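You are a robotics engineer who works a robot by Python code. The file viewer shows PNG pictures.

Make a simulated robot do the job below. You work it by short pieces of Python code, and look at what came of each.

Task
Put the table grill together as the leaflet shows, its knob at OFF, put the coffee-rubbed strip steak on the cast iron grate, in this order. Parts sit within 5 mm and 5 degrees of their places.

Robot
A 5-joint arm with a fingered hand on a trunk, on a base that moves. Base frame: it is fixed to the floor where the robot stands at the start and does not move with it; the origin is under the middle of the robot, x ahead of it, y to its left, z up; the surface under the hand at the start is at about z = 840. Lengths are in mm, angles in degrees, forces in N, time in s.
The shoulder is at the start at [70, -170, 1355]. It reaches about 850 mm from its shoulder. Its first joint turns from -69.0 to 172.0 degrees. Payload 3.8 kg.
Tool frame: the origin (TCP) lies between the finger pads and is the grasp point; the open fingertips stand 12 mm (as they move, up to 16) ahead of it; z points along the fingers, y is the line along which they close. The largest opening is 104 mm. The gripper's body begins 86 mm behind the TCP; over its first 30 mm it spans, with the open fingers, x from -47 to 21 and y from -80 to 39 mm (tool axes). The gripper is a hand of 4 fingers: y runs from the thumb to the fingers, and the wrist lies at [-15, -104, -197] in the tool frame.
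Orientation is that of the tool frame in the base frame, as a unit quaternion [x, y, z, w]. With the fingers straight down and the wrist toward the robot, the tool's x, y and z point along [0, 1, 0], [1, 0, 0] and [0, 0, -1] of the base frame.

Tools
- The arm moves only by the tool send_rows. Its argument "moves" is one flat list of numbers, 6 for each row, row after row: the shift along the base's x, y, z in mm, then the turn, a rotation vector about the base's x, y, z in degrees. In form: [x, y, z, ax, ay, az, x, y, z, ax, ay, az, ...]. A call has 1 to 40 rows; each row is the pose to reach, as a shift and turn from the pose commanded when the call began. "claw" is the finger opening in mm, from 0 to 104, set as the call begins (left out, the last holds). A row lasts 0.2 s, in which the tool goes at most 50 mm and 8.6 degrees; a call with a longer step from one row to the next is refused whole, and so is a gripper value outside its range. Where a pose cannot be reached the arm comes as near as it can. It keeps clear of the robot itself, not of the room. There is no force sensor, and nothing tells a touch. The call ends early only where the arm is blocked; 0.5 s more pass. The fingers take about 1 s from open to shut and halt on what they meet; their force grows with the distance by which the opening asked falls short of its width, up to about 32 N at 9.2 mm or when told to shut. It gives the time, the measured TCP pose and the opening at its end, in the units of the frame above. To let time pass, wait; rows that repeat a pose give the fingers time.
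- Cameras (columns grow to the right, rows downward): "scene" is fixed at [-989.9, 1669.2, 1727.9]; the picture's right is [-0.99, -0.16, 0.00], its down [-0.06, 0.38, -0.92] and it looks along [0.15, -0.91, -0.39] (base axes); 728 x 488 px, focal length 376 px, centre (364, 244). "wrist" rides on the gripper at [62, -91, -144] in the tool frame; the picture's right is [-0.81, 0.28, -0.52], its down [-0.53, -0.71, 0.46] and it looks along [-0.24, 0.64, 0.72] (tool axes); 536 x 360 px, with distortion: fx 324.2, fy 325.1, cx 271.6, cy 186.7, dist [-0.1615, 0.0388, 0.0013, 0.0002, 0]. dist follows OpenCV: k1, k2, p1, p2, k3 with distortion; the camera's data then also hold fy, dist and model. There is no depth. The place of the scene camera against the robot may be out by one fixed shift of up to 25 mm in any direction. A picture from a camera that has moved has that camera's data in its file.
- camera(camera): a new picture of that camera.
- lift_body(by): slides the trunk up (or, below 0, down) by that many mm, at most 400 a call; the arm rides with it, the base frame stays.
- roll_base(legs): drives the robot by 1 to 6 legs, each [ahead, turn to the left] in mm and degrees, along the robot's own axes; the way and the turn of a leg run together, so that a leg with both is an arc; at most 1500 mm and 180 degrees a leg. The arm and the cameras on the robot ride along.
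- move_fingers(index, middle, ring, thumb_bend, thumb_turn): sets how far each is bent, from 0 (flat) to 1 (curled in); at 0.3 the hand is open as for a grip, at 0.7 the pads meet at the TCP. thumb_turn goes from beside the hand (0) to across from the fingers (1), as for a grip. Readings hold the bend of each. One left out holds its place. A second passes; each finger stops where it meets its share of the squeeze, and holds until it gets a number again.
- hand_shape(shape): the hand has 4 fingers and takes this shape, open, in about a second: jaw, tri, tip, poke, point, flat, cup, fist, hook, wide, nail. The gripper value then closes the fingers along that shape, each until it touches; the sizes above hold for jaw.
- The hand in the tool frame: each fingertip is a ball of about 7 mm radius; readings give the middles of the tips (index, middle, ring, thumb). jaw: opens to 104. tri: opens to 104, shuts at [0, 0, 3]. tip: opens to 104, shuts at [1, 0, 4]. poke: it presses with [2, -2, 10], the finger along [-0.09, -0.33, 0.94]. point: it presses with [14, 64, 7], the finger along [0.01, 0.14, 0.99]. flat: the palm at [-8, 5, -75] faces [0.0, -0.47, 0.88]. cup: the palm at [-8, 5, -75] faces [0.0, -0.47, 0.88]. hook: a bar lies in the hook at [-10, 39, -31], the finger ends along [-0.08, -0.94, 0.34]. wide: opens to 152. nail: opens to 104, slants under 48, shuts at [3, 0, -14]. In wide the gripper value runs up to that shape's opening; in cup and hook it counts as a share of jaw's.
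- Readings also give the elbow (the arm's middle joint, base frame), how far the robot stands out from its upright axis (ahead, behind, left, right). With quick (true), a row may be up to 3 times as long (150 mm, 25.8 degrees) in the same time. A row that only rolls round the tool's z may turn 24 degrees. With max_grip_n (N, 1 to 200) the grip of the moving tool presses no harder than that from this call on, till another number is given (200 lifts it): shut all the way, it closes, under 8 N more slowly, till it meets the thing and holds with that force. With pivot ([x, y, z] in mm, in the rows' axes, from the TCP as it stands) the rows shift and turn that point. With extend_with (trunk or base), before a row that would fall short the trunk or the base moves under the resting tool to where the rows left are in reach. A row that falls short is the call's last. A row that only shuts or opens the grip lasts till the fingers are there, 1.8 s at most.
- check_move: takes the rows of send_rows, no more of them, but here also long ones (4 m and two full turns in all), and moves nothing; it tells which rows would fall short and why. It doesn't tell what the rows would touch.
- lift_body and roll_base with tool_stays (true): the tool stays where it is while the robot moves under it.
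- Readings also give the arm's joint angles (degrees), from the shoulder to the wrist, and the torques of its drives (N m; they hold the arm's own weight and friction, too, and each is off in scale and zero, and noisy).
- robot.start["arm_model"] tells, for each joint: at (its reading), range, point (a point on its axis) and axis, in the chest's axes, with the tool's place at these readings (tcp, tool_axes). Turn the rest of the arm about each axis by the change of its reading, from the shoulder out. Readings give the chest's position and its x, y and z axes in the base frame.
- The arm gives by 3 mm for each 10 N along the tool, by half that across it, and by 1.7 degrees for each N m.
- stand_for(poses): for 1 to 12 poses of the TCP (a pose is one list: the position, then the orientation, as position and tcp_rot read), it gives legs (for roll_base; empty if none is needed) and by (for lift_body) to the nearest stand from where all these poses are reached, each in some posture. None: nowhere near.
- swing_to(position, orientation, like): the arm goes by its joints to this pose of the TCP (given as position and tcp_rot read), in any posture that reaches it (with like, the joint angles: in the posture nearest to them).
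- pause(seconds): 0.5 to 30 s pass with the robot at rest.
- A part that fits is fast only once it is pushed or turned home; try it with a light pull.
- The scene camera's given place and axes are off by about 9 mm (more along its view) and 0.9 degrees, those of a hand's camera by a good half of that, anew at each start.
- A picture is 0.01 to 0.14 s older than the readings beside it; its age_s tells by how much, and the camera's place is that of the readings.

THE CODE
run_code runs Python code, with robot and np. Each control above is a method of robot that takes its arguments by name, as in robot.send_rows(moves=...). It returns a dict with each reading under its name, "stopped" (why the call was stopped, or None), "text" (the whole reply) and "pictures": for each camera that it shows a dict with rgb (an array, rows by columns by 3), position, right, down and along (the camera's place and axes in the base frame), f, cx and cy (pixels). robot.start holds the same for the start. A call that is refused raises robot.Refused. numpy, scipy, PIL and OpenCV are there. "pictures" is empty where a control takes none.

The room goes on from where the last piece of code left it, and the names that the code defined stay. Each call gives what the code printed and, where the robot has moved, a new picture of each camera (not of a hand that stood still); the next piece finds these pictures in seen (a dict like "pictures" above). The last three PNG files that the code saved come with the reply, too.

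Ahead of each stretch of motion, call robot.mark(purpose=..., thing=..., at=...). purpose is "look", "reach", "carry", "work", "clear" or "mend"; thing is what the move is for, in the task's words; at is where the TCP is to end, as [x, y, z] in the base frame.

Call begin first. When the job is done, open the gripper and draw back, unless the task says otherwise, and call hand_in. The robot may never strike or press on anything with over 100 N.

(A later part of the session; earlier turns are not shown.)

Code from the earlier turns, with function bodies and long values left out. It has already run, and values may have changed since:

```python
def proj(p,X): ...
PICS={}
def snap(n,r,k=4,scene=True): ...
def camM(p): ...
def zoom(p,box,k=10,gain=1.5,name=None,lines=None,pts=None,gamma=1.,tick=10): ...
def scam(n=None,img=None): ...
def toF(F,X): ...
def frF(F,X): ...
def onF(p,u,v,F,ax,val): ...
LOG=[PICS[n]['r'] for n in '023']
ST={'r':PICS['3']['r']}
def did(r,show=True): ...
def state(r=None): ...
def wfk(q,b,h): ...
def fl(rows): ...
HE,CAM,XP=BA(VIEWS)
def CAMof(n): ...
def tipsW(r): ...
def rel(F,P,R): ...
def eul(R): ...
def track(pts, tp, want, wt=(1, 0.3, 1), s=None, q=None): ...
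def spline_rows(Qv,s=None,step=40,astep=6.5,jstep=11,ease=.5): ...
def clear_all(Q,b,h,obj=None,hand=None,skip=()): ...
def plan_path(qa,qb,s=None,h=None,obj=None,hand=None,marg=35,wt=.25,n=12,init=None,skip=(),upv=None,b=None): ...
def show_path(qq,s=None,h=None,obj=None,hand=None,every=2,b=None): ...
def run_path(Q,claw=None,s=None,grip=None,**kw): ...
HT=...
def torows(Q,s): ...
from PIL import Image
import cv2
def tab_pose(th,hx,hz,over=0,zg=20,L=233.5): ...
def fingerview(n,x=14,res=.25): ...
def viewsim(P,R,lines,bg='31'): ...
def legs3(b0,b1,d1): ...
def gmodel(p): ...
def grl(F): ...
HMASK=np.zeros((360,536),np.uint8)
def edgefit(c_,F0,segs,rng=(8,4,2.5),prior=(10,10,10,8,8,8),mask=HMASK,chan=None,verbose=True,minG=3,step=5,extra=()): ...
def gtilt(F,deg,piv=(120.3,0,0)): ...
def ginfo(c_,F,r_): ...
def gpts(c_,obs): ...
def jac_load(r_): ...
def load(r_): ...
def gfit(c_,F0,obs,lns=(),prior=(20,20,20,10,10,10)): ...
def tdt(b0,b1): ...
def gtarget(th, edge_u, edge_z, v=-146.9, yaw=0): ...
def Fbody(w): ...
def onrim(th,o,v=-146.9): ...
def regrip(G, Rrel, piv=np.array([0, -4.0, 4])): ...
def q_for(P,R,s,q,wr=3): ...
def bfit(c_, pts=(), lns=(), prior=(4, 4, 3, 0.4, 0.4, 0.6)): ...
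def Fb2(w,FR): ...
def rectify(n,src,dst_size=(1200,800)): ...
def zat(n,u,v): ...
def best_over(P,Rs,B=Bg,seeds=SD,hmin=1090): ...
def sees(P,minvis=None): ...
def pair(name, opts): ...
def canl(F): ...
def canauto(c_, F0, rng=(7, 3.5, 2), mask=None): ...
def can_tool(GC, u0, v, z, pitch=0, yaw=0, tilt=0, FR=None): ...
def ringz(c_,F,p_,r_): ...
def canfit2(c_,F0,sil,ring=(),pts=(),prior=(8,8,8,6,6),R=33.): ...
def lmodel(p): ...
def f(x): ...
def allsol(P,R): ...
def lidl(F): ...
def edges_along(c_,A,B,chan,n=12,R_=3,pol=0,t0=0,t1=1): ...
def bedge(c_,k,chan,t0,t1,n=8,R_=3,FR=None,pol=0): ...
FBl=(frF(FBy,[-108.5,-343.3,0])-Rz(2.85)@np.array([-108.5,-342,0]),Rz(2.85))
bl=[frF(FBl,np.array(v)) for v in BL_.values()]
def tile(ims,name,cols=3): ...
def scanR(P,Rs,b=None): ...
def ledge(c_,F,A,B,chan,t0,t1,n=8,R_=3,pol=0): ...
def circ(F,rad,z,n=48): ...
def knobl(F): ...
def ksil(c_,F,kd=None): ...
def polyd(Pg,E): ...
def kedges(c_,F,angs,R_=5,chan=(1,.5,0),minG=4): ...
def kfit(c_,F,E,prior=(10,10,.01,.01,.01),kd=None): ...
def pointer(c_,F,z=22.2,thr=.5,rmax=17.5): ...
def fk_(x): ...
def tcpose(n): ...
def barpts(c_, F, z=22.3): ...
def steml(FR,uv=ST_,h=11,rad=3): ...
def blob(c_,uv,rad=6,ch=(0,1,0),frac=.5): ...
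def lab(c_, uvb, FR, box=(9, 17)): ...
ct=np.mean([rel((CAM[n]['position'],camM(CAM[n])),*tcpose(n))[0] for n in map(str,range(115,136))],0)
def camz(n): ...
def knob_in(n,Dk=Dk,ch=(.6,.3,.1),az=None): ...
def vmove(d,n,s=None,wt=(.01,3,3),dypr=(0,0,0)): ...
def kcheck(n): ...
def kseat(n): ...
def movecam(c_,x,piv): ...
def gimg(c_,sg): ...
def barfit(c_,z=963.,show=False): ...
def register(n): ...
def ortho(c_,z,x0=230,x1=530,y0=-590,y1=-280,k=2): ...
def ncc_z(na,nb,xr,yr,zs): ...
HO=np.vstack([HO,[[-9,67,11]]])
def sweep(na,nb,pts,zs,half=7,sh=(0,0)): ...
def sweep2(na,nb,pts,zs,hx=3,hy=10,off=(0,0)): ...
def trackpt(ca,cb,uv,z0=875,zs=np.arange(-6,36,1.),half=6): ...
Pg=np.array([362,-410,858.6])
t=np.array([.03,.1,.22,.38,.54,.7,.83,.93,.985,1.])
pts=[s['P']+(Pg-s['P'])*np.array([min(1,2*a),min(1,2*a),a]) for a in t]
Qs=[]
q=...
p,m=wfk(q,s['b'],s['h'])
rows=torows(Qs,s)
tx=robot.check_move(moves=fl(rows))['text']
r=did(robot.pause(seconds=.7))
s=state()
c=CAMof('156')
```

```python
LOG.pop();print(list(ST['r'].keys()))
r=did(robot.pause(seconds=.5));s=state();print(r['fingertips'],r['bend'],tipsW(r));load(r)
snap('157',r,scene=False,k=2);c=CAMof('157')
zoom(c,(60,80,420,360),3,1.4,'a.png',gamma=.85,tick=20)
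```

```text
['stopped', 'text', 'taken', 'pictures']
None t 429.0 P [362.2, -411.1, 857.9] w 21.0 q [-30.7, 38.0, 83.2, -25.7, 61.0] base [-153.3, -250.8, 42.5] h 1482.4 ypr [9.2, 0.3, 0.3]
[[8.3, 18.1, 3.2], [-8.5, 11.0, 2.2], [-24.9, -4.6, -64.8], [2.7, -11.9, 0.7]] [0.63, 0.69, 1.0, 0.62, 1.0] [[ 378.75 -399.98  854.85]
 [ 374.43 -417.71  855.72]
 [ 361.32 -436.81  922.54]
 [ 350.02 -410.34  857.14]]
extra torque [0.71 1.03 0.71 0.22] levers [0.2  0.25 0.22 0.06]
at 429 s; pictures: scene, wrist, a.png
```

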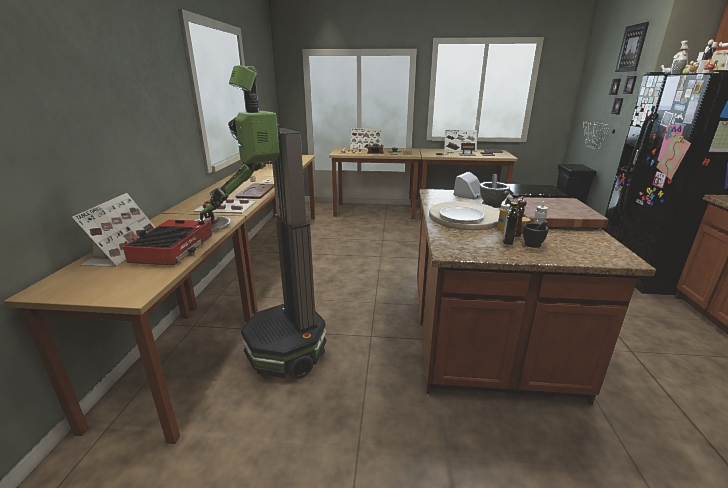

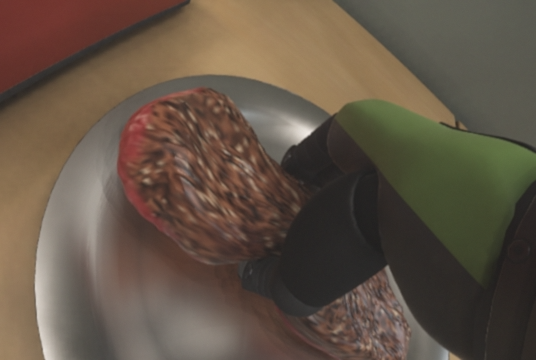

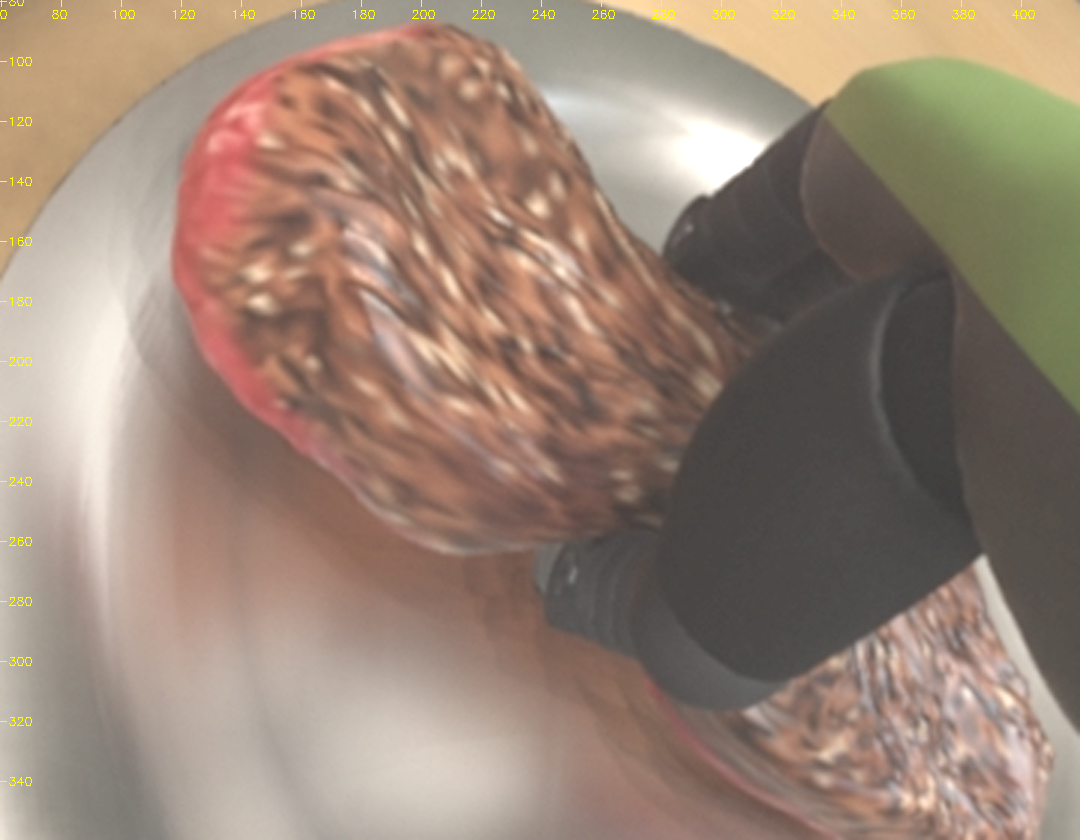

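```python
w1=robot.camera(camera='wrist');print(w1['taken'],w1['text'][:200])
print(np.abs(w1['pictures']['wrist']['rgb'].astype(float)-PICS['157']['w']['rgb'])[100:340,120:400].mean())
snap('158',r,scene=True);sc=scam('158')
zoom(sc,(180,185,245,240),15,1.4,'a.png',tick=0,gamma=.85)
c=CAMof('158');zoom(c,(100,70,430,360),3,1.4,'b.png',gamma=.85,tick=20)
```

```text
taken
0.8346527777777778
at 429 s; pictures: a.png, b.png
```

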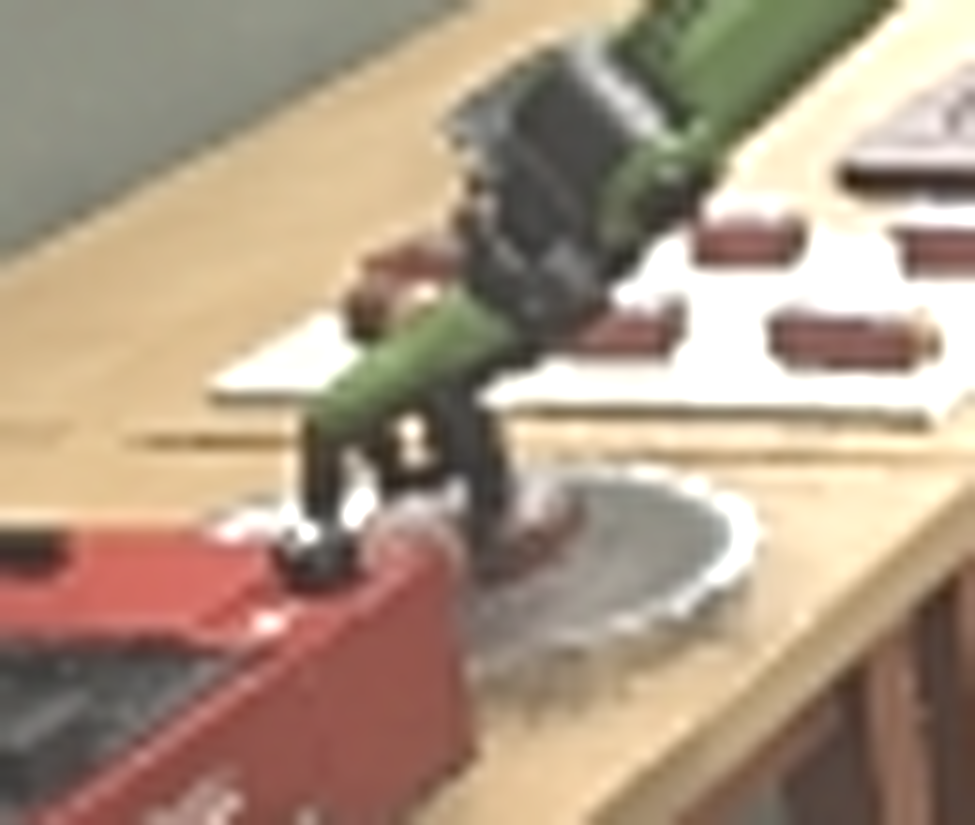

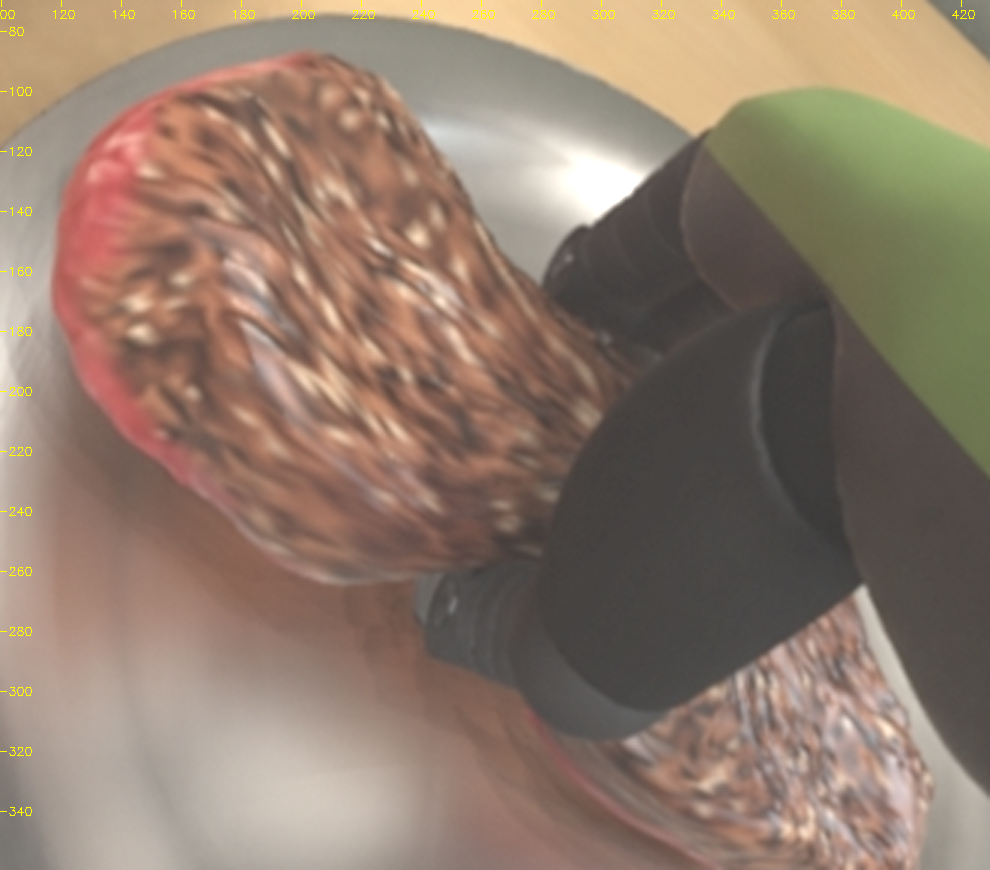

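```python
robot.mark(purpose='carry',thing='coffee-rubbed strip steak',at=[370,-5,957])
s=state();t=np.array([.03,.1,.22,.37,.53,.69,.83,.93,.985,1.]);Qs=[];q=s['q']
for a in t:
    q=track([s['P']+np.array([0,0,95])*a],np.zeros(3),eul(s['R']),wt=(.3,1,1),s=s,q=q)[0];Qs.append(q)
p,m=wfk(q,s['b'],s['h']);print(q,p+s['dP'],eul(s['dR']@m))
rows=torows(Qs,s);tx=robot.check_move(moves=fl(rows))['text'];assert tx.startswith('every row'),tx
r=did(robot.send_rows(moves=fl(rows)));s=state();print(r['fingertips'],r['bend']);load(r)
snap('159',r,k=2);c=CAMof('159');sc=scam('159')
tile([zoom(CAM[n],(80,60,440,360),2,1.4,None,gamma=.85,tick=20) for n in('158','159')],'a.png',2)
zoom(sc,(180,180,245,240),15,1.3,'b.png',tick=0,gamma=.85,pts=list(tipsW(r)))
```

```text
[-45.47  57.47 104.85 -37.54  83.19] [ 362.2 -411.1  952.9] [ 9.25 -0.46  0.23]
None t 431.3 P [362.6, -408.8, 952.1] w 18.4 q [-45.6, 57.7, 104.8, -37.3, 83.4] base [-153.3, -250.8, 42.5] h 1483.4 ypr [9.3, -0.4, 0.3]
[[7.3, 16.3, 2.1], [-10.2, 9.8, 1.8], [-24.9, -4.6, -64.8], [2.6, -9.6, -0.4]] [0.64, 0.7, 1.0, 0.64, 1.0]
extra torque [ 0.66  1.05  0.79 -0.02] levers [0.2  0.21 0.16 0.02]
at 431 s; pictures: scene, wrist, a.png, b.png
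```

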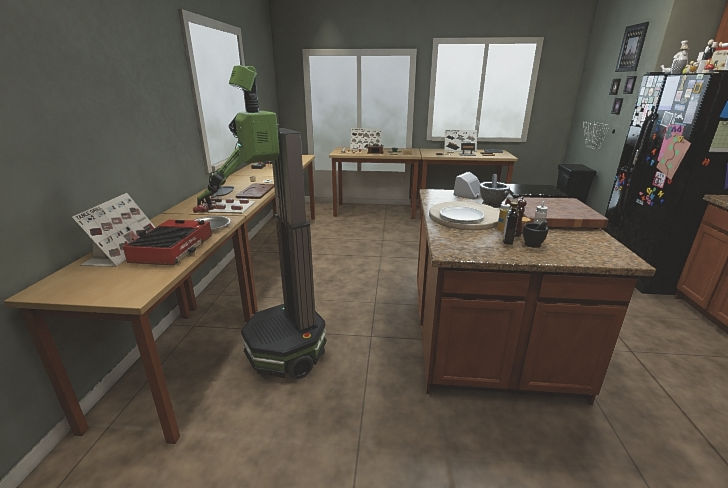

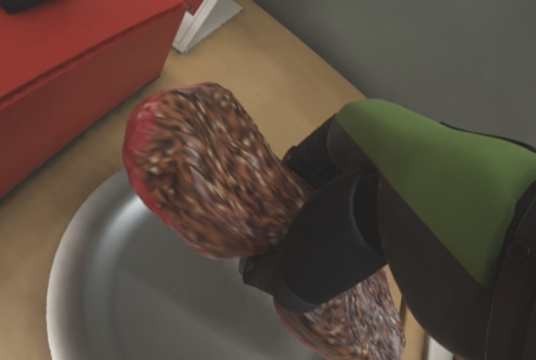

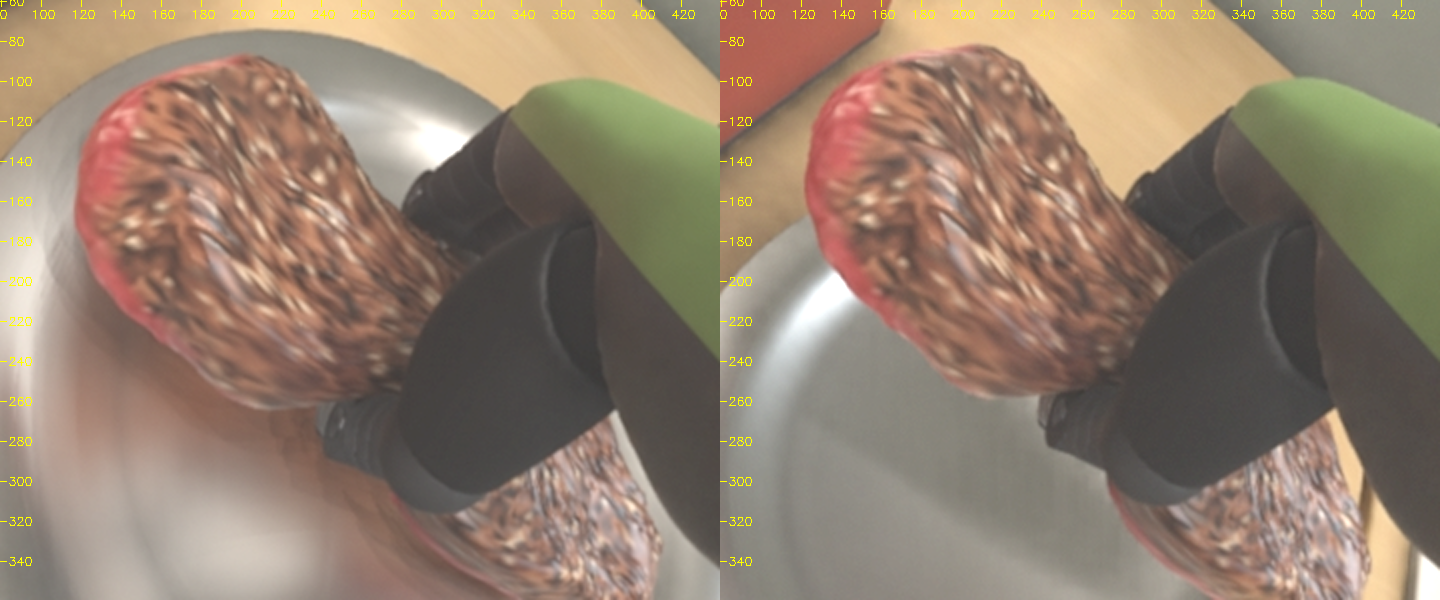

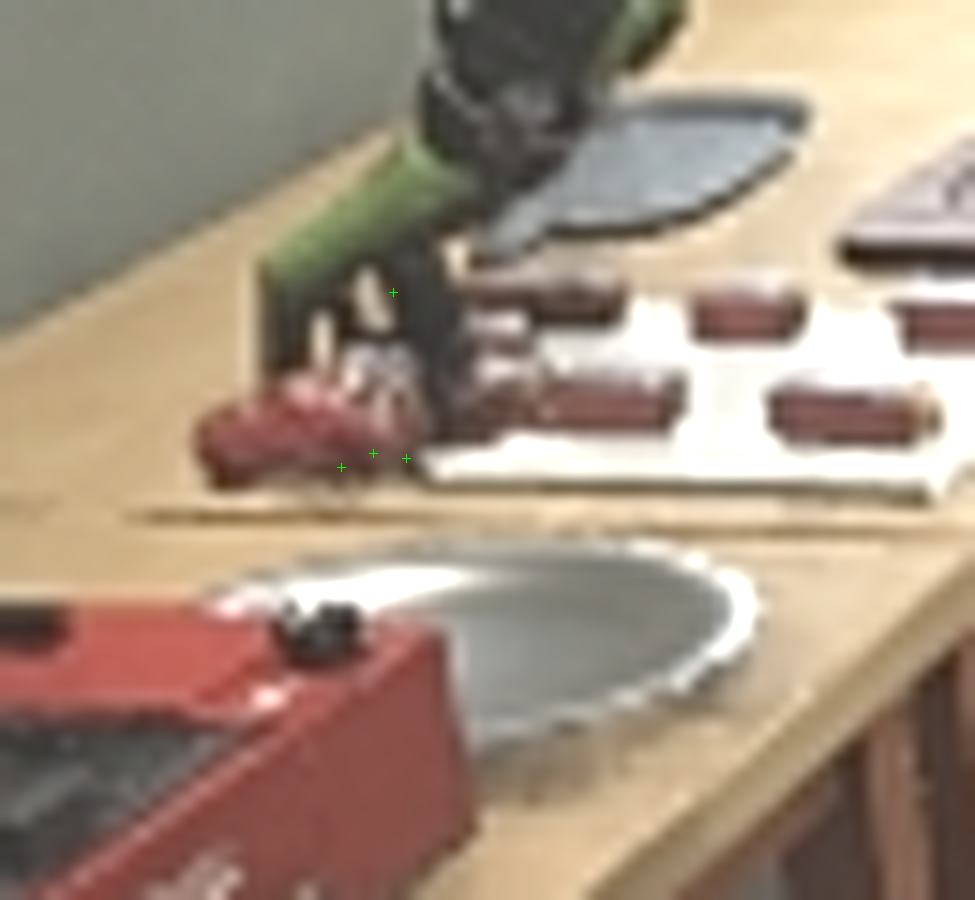

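```python
s=state()
SOBJ=np.array([[x,y,22.] for x in(-100,-50,0,50,100) for y in(-45,0,45)])
qg=track([frF(FBl,[-130,-146,1000])],np.zeros(3),np.array([38,0,0]),wt=(.1,3,3),s=s,q=np.array([14,2,92,-70,3.]))[0]
Q,cst=plan_path(s['q'],qg,s,hand=HT,obj=SOBJ,wt=.5,marg=32,n=12)
show_path(Q,s,hand=HT,obj=SOBJ,every=1)
rows,qq=spline_rows(Q[1:],s,step=30,astep=5,jstep=8);print(len(rows),robot.check_move(moves=fl(rows))['text'][:300])
```

```text
0 [-45.6  57.7 104.8 -37.3  83.4] [ 361.64 -410.63  952.57] [ 9.34 -0.43  0.19] {'table': 61, 'body': 51, 'plate': 41, 'handle': 96, 'knob': 95}
1 [-42.43  59.1  107.78 -43.94  81.47] [ 385.44 -395.6   975.35] [ 9.65  2.31 -2.98] {'table': 78, 'body': 38, 'plate': 58, 'handle': 83, 'knob': 91}
2 [-38.6   59.31 110.43 -50.09  78.97] [ 405.58 -378.9   997.9 ] [ 9.53  5.02 -5.28] {'table': 94, 'body': 31, 'plate': 74, 'handle': 69, 'knob': 90}
3 [-33.7   57.03 112.53 -55.23  75.38] [ 419.01 -356.46 1015.69] [ 8.75  7.33 -5.67] {'table': 110, 'body': 31, 'plate': 90, 'handle': 57, 'knob': 88}
4 [-27.8   51.68 113.54 -59.27  70.28] [ 424.55 -327.84 1023.71] [ 7.29  8.5  -4.15] {'table': 120, 'body': 38, 'plate': 100, 'handle': 38, 'knob': 83}
5 [-21.6   44.93 113.58 -62.68  63.83] [ 425.83 -294.63 1025.7 ] [ 6.43  8.46 -2.3 ] {'table': 125, 'body': 43, 'plate': 105, 'handle': 33, 'knob': 82}
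6 [-15.51  37.81 112.74 -65.53  56.3 ] [ 424.6  -257.61 1024.55] [ 6.96  7.48 -0.83] {'table': 127, 'body': 45, 'tab': 140, 'plate': 108, 'handle': 36, 'knob': 84}
7 [ -9.76  30.88 111.16 -67.78  48.03] [ 421.64 -217.48 1022.68] [9.21 6.02 0.11] {'table': 127, 'body': 46, 'tab': 103, 'plate': 107, 'handle': 39, 'knob': 74}
8 [ -4.47  24.33 108.99 -69.29  39.29] [ 417.03 -175.12 1021.18] [13.13  4.51  0.66] {'table': 126, 'body': 45, 'tab': 72, 'plate': 106, 'handle': 36, 'knob': 72}
9 [  0.27  18.17 106.25 -69.99  30.31] [ 410.39 -131.51 1019.85] [18.44  3.22  0.93] {'table': 125, 'body': 43, 'leaf': 147, 'tab': 68, 'plate': 105, 'handle': 34, 'knob': 84}
10 [  4.4   12.34 102.89 -69.89  21.21] [ 400.9   -87.82 1017.35] [24.82  2.18  0.94] {'table': 124, 'body': 42, 'leaf': 141, 'tab': 63, 'plate': 104, 'handle': 31, 'knob': 104}
11 [  7.83   6.81  98.76 -69.    12.09] [ 387.17  -45.47 1011.02] [32.    1.15  0.69] {'table': 118, 'body': 36, 'leaf': 138, 'tab': 42, 'plate': 146, 'handle': 44, 'knob': 117}
12 [ 10.6    1.62  93.98 -67.69   2.59] [ 368.38   -5.81 1000.6 ] [40.13 -0.08 -0.05] {'table': 110, 'body': 28, 'leaf': 137, 'tab': 30, 'handle': 80, 'knob': 136}
18 every row is in reach
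fingertips at the last pose, as now bent (base frame): [[376.0, 12.0, 998.0], [382.0, -6.0, 998.0], [381.0, -26.0, 1065.0], [359.0, -8.0, 1000.0]]
at 431 s; pictures: scene, wrist
```

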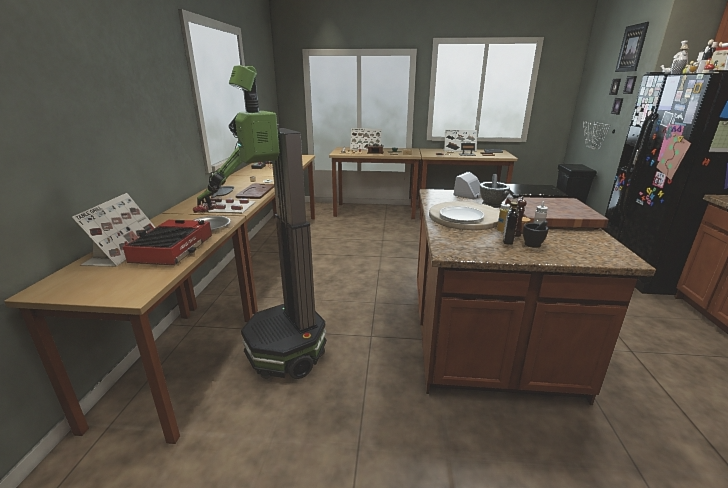

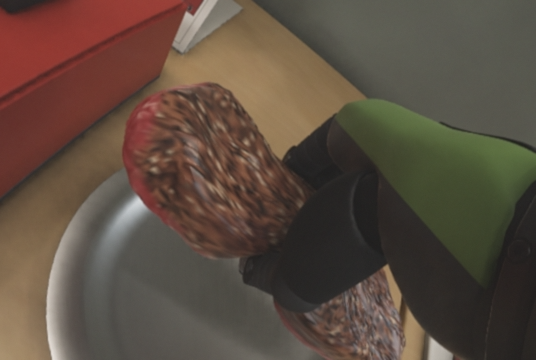

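```python
Qe=track([frF(FBl,[-130,-146,z]) for z in(980,958)],np.zeros(3),np.array([40,0,0]),wt=(.1,3,3),s=s,q=qg)
Qall=np.vstack([Q[:-1],(Q[-1]*.8+Q[-2]*.2)[None],Qe])
rows,qq=spline_rows(Qall[1:],s,step=30,astep=5,jstep=8)
d_,p_,m_=clear_all(qq,s['b'],s['h'],SOBJ,HT);print(p_[-7:].round(),{k:int(v[:-3].min()) for k,v in d_.items()})
rows=np.vstack([rows[:-1],rows[-2]*.35+rows[-1]*.65,rows[-1]])
tx=robot.check_move(moves=fl(rows))['text'];assert tx.startswith('every row'),tx
r=did(robot.send_rows(moves=fl(rows)));s=state();print(r['fingertips'],tipsW(r),toF(FBl,s['P']));load(r)
snap('160',r,k=2);c=CAMof('160');sc=scam('160')
zoom(c,(0,0,536,360),2,1.5,'a.png',gamma=.85,tick=50,lines=bl)
zoom(sc,(120,195,225,270),10,1.4,'b.png',tick=0,gamma=.85)
```

```text
[[ 405. -107. 1019.]
 [ 398.  -79. 1016.]
 [ 389.  -51. 1012.]
 [ 379.  -27. 1008.]
 [ 369.   -8.  992.]
 [ 368.   -5.  970.]
 [ 368.   -6.  959.]] {'table': 67, 'body': 31, 'leaf': 138, 'wall': 340, 'tab': 33, 'plate': 47, 'handle': 30, 'knob': 72, 'chest': 237}
None t 436.2 P [367.7, -4.9, 957.3] w 16.8 q [9.9, 1.5, 86.3, -59.0, 2.5] base [-153.3, -250.8, 42.5] h 1483.3 ypr [40.2, 0.1, 0.0]
[[8.3, 15.4, 1.7], [-9.9, 9.4, 2.1], [-24.9, -4.6, -64.8], [4.0, -9.4, 0.0]] [[ 374.11   11.38  955.63]
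 [ 381.27   -6.39  955.21]
 [ 380.2   -27.   1022.07]
 [ 357.94   -7.91  957.29]] [-131.69 -146.84  957.16]
extra torque [1.13 0.63 1.73 0.58] levers [ 0.48 -0.    0.39  0.11]
at 436 s; pictures: scene, wrist, a.png, b.png
```

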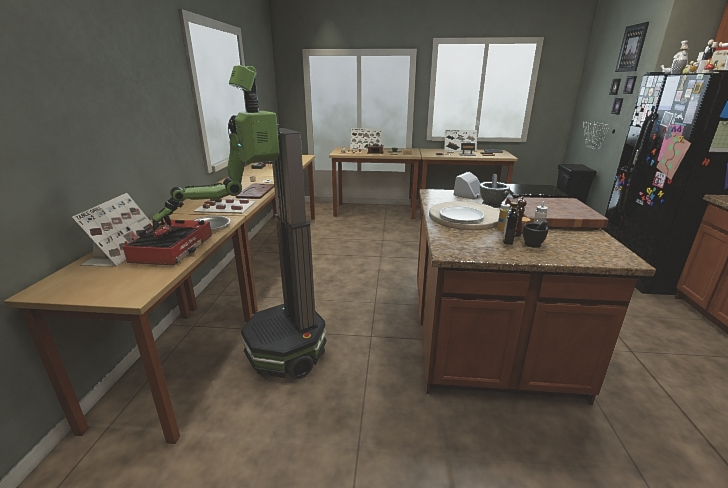

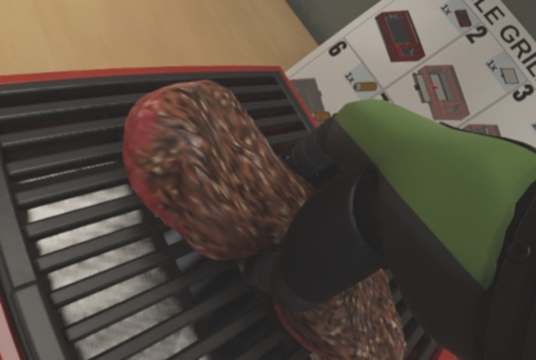

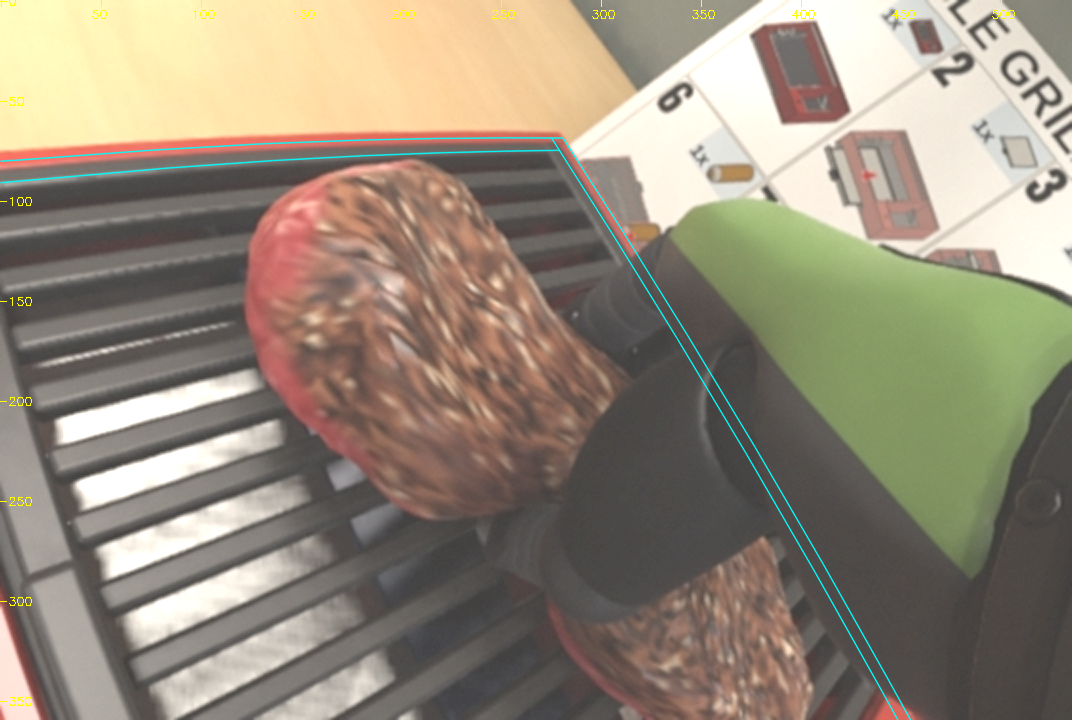

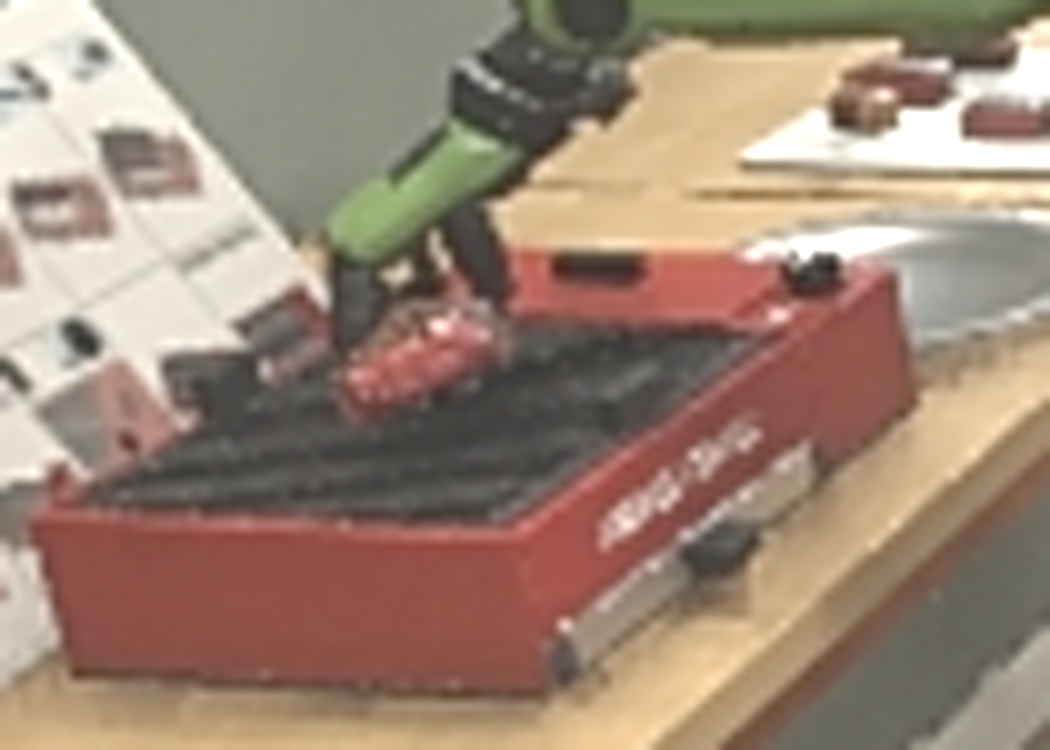

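```python
robot.mark(purpose='clear',thing='coffee-rubbed strip steak',at=[368,-5,954])
rows=vmove([0,0,-3],2,s,wt=(.1,3,3))
r=did(robot.send_rows(moves=fl(np.vstack([rows]+[rows[-1:]]*3)),claw=104,max_grip_n=200));s=state();print(r['fingertips'],tipsW(r));load(r)
snap('161',r,k=2);c=CAMof('161');sc=scam('161')
zoom(c,(0,0,536,360),2,1.5,'a.png',gamma=.85,tick=50)
zoom(sc,(120,195,225,270),10,1.4,'b.png',tick=0,gamma=.85)
```

```text
[ 0.   -0.   -3.   -0.    0.    0.01] [  9.9    1.49  85.7  -58.4    2.49]
None t 437.4 P [366.7, -4.8, 956.0] w 95.4 q [10.0, 1.4, 85.8, -58.6, 2.5] base [-153.3, -250.8, 42.5] h 1483.3 ypr [40.2, 0.3, -0.0]
[[9.1, 59.3, 1.9], [-9.5, 60.1, 3.8], [-25.2, -7.2, -56.1], [0.1, -60.0, 0.9]] [[ 406.12   40.43  954.36]
 [ 418.75   26.75  952.47]
 [ 377.27  -28.85 1012.07]
 [ 320.81  -43.45  954.83]]
extra torque [-0.7  -0.25 -0.09  0.06] levers [ 0.48 -0.    0.39  0.11]
at 438 s; pictures: scene, wrist, a.png, b.png
```

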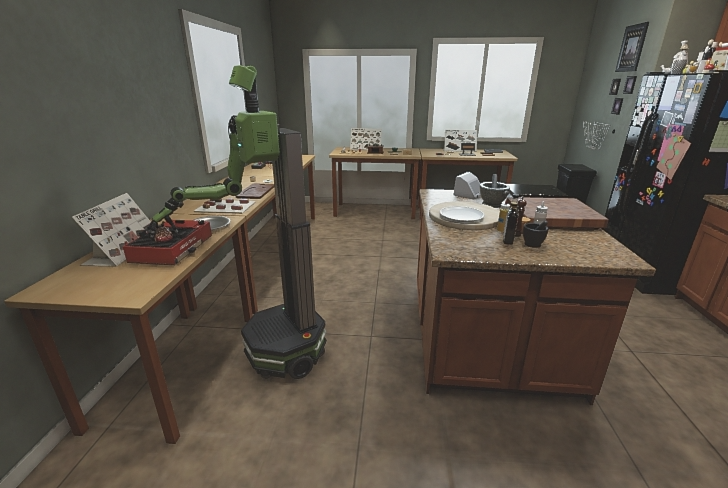

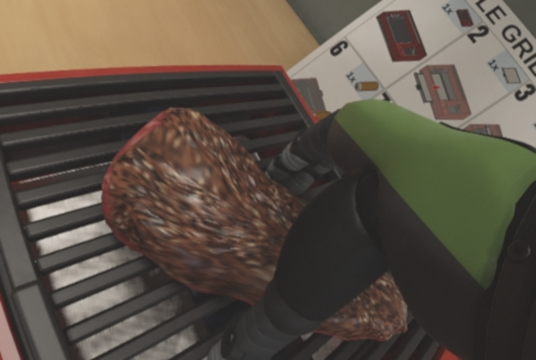

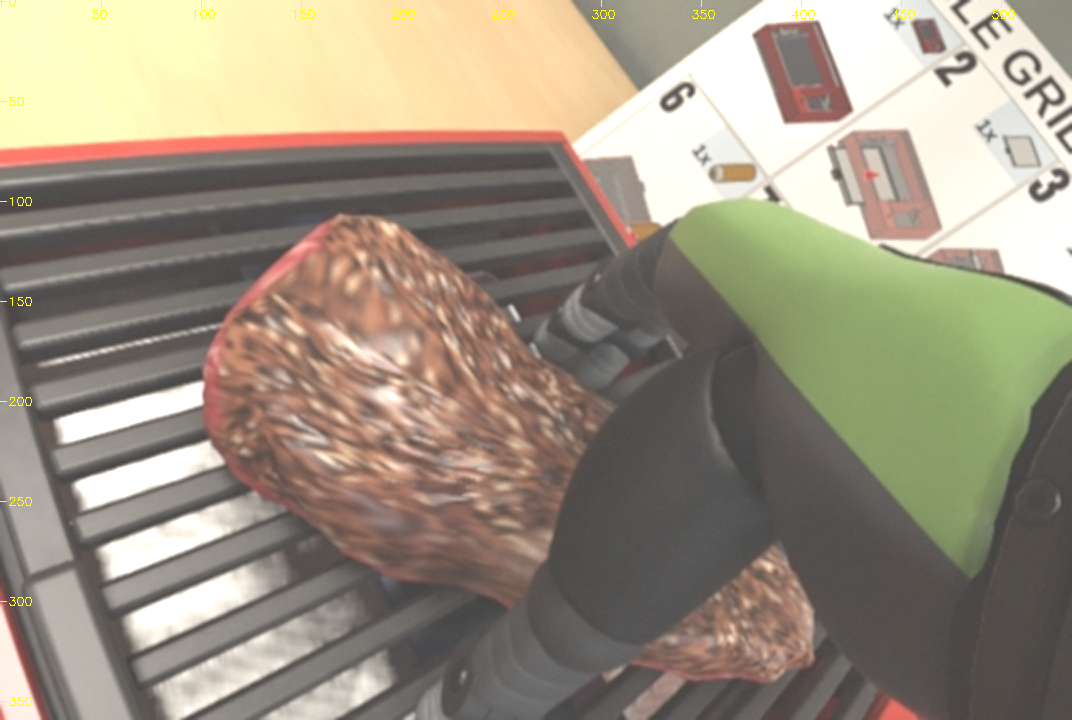

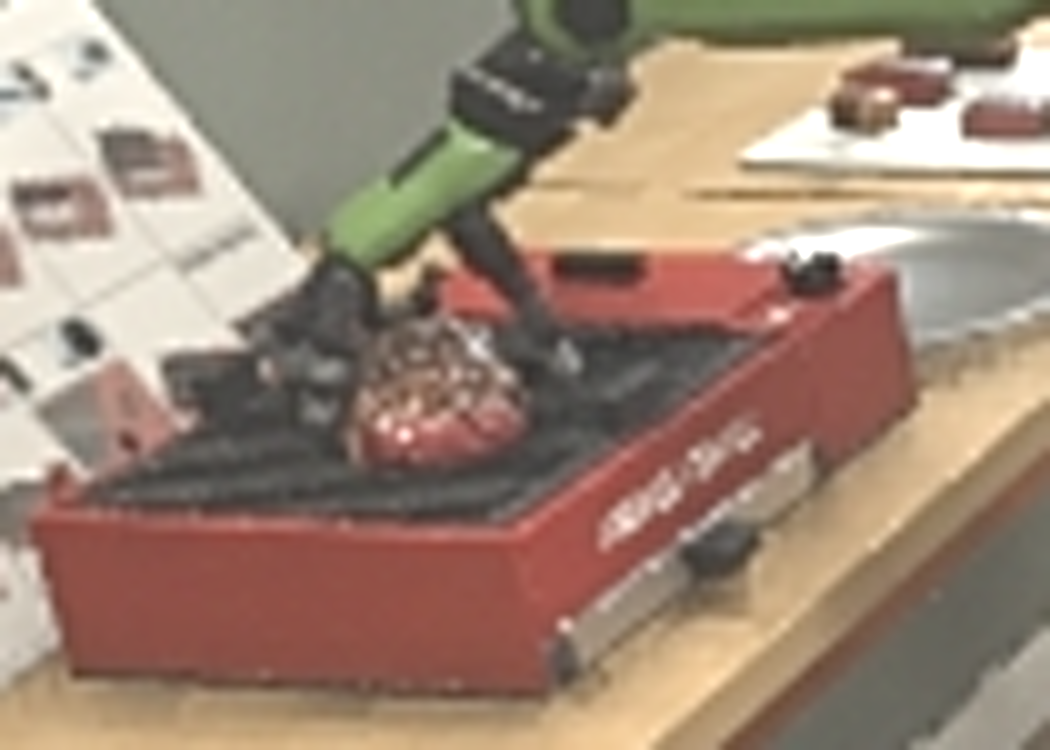

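```python
s=state();Rc=np.mean([rel((CAM[n]['position'],camM(CAM[n])),*tcpose(n))[1] for n in('150','151','155','160')],0)
def camat(q):
    p,m=wfk(q,s['b'],s['h']);P_=p+s['dP'];R_=s['dR']@m;o=dict(CAM['161']);M0=camM(o);P0,R0=tcpose('161');Rr=R_@R0.T
    o['position']=P_+R_@ct
    for k in('right','down','along'): o[k]=Rr@CAM['161'][k]
    return o
keys=np.array([frF(FBl,x) for x in([-190,-70,965],[-70,-222,965],[-130,-146,970],[-234,-347,962],[-234,-308,940],[-210,-290,943],[-10,-290,943])])
for P_ in([300,-130,1110],[290,-170,1110],[300,-190,1130],[280,-150,1130],[330,-170,1130]):
    q=track([np.array(P_,float)],np.zeros(3),np.array([28,0,0]),wt=(.2,1,1),s=s,q=np.array([5,15,120,-100,20.]))[0];cc=camat(q);uv=proj(cc,keys);p,m=wfk(q,s['b'],s['h'])
    print(P_,q,eul(m),[(int(u),int(v),bool(0<u<535 and 0<v<359 and not HMASK[int(v),int(u)])) for u,v in uv])
```

```text
[300, -130, 1110] [ -4.04  11.72 134.62 -95.19  19.82] [27.27 -0.05  0.07] [(77, 125, True), (247, 191, True), (169, 158, True), (216, 388, False), (180, 355, True), (187, 323, True), (299, 218, False)]
[290, -170, 1110] [-10.3   17.84 139.66 -95.54  29.46] [21.52  0.16 -0.29] [(45, 98, True), (219, 155, True), (139, 125, True), (200, 343, True), (163, 315, True), (168, 283, True), (274, 181, False)]
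[300, -190, 1130] [  -8.85   22.64  142.33 -101.78   37.47] [14.74  0.52 -0.72] [(-4, 110, False), (179, 150, True), (94, 128, True), (173, 337, True), (135, 314, True), (137, 282, True), (237, 170, True)]
[280, -150, 1130] [  -6.26   13.29  141.8  -100.51   22.31] [25.83 -0.01 -0.02] [(80, 117, True), (237, 177, True), (164, 147, True), (211, 355, True), (177, 326, True), (184, 297, True), (288, 203, False)]
[330, -170, 1130] [  -2.56   21.09  136.11 -101.61   34.99] [14.31  0.48 -0.75] [(-23, 139, False), (173, 175, True), (82, 155, True), (169, 379, False), (129, 353, True), (131, 319, True), (235, 192, True)]
at 438 s; pictures: none, as the robot has not moved
```

```python
Qu=track([s['P']+[0,0,z] for z in(25,55)],np.zeros(3),np.array([40,0,0]),wt=(.1,3,3),s=s)
qm=track([np.array([345,-50,1070.])],np.zeros(3),np.array([35,0,0]),wt=(.2,1,1),s=s,q=Qu[-1])[0]
qe=track([np.array([288,-168,1115.])],np.zeros(3),np.array([24,0,0]),wt=(.2,1,1),s=s,q=np.array([-10,18,139,-96,29.]))[0]
Qall=np.vstack([s['q'],Qu,qm,qe]);rows,qq=spline_rows(Qall[1:],s,step=34,astep=6,jstep=10)
show_path(qq,s,hand=HO,every=1)
robot.mark(purpose='clear',thing='coffee-rubbed strip steak',at=[288,-168,1115])
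r=run_path(Qall,s=s,step=34,astep=6,jstep=10);s=state()
snap('162',r,k=4);c=CAMof('162');sc=scam('162')
zoom(c,(0,0,400,360),3,1.5,'a.png',gamma=.85,tick=50)
zoom(sc,(60,175,300,285),6,1.3,'b.png',tick=0,gamma=.85)
```

```text
0 [ 10.1    1.44  88.1  -61.14   2.58] [367.23  -4.39 968.37] [40.19  0.07  0.13] {'table': 89, 'body': 7, 'tab': 53, 'knob': 135}
1 [ 10.58   1.46  91.96 -65.63   2.62] [367.5   -3.73 990.45] [40.14 -0.06  0.13] {'table': 111, 'body': 29, 'tab': 55, 'knob': 136}
2 [ 10.95   1.65  97.39 -71.39   2.93] [ 366.35   -6.02 1019.6 ] [39.85 -0.02  0.14] {'table': 140, 'body': 58, 'tab': 70, 'knob': 136}
3 [  9.74   2.45 104.2  -76.99   4.28] [ 359.65  -19.35 1044.78] [38.66  0.02  0.16] {'body': 83, 'tab': 88, 'knob': 132}
4 [  7.56   3.81 111.09 -81.84   6.58] [ 350.07  -39.43 1063.96] [36.74 -0.02  0.17] {'body': 102, 'tab': 107, 'knob': 115}
5 [  4.84   5.7  117.49 -85.84   9.76] [ 339.64  -63.19 1077.83] [34.18 -0.12  0.15] {'body': 116, 'tab': 126, 'knob': 102}
6 [  1.74   8.06 123.35 -89.1   13.7 ] [ 328.89  -88.64 1088.05] [31.2  -0.22  0.09] {'body': 126, 'tab': 147, 'knob': 113}
7 [ -1.63  10.76 128.87 -91.86  18.2 ] [ 317.44 -114.39 1096.63] [28.05 -0.26  0.01] {'body': 135, 'knob': 121}
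8 [ -5.23  13.72 134.24 -94.33  23.13] [ 304.87 -139.69 1104.99] [24.89 -0.19 -0.06] {'body': 143, 'knob': 129}
9 [ -8.04  16.06 138.24 -96.1   27.03] [ 294.49 -158.   1111.71] [22.61 -0.07 -0.07] {'handle': 149, 'knob': 136}
10 [ -9.57  17.34 140.39 -97.03  29.15] [ 288.57 -167.42 1115.59] [21.46  0.01 -0.05] {'knob': 140}
None t 441.3 P [288.5, -167.7, 1114.4] w 95.9 q [-9.6, 17.2, 140.4, -97.3, 29.0] base [-153.3, -250.8, 42.5] h 1483.0 ypr [21.5, -0.3, -0.0]
11 rows; joint miss [-0.03 -0.14  0.01 -0.27 -0.15] tips [[9.1, 59.3, 1.9], [-9.5, 60.1, 3.8], [-25.2, -7.2, -56.1], [0.1, -60.0, 0.9]]
at 442 s; pictures: scene, wrist, a.png, b.png
```

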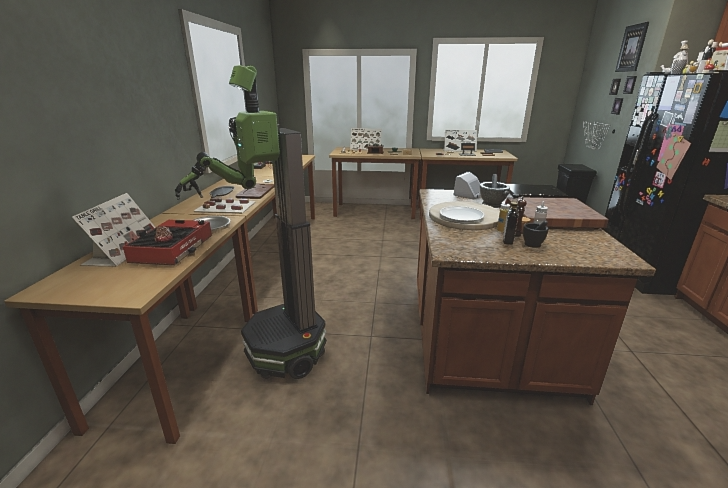

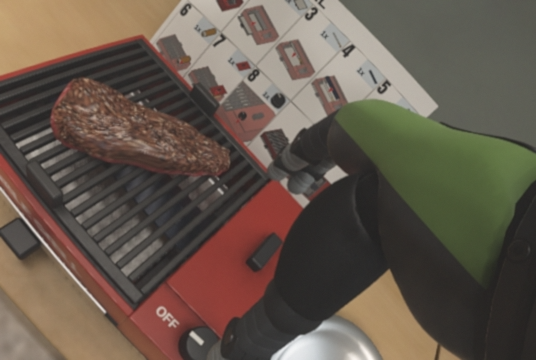

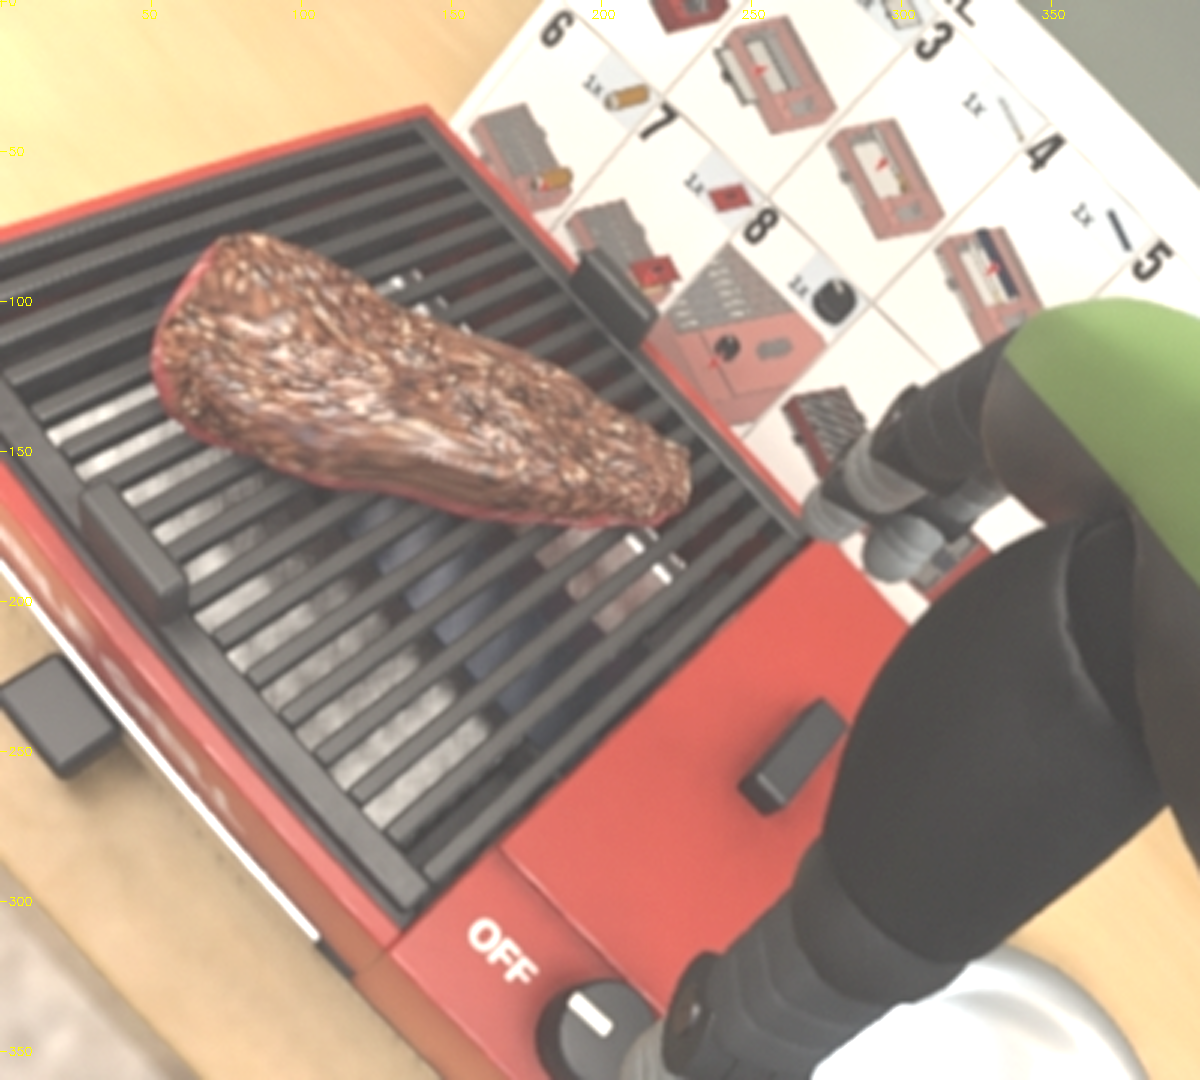

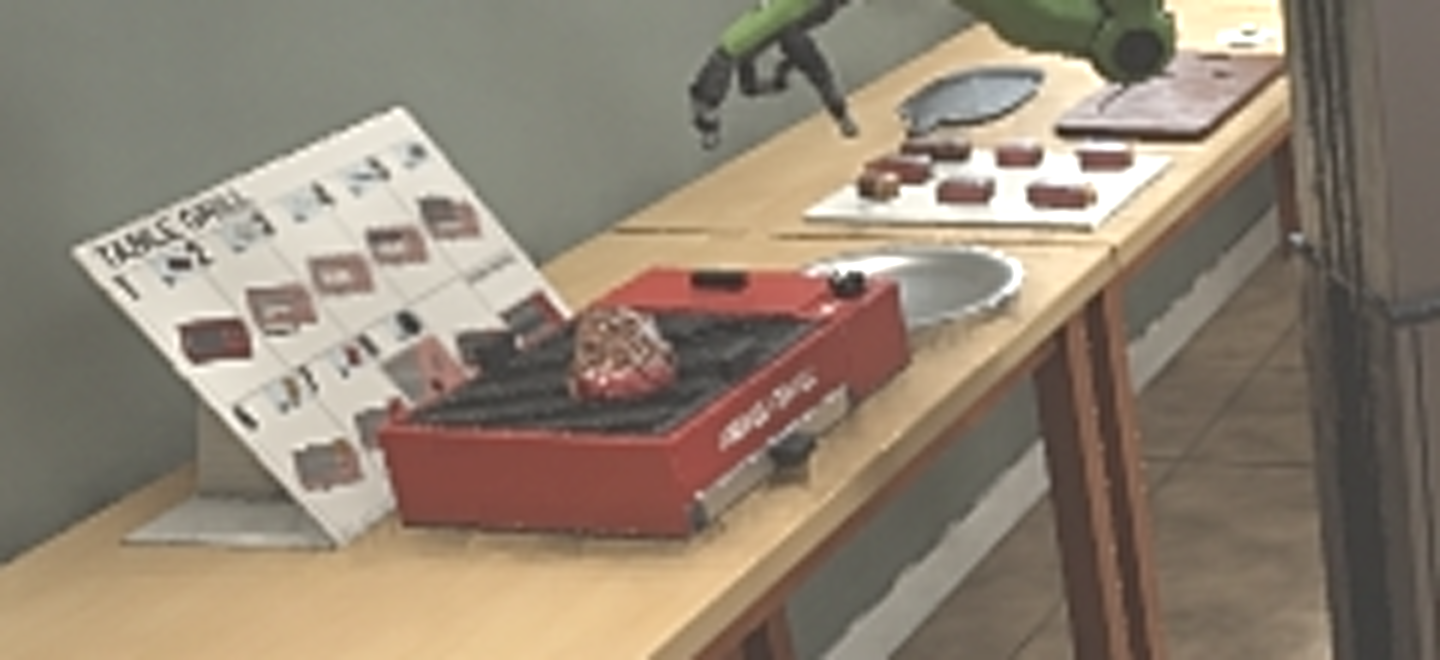

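```python
a=robot.start['pictures']['scene']['rgb'];b=PICS['162']['s']['rgb']
Z=lambda im:cv2.resize(im[160:300,50:300],None,fx=4,fy=4,interpolation=cv2.INTER_CUBIC)
Image.fromarray(np.vstack([Z(a),Z(b)])).save('a.png')
m_,p_=lab(c,(-233.5,-309),FBl);cz=dict(c);cz['position']=c['position']-FBl[1]@np.r_[m_-[-233.45,-307.77],0]
print(m_,barfit(cz));bedge(cz,'Fi',(1,0,0),.62,.97,6,R_=4,FR=FBl)
print([onF(c,u,v,FBl,2,962)[:2].round() for u,v in((51,118),(82,78),(229,155),(215,175),(110,162))])
```

```text
[-233.7  -308.51] [-346.5  -331.5  -232.06 -236.61   92.32   92.41]
Fi [[-252.0, -177.3], [-252.0, -197.3], [-252.1, -217.4], [-252.0, -237.4], [-251.9, -257.4], [-251.8, -277.4]]
[array([-198.,  -86.]), array([-140.,  -53.]), array([ -55., -225.]), array([ -92., -234.]), array([-180., -158.])]
at 442 s; pictures: a.png
```

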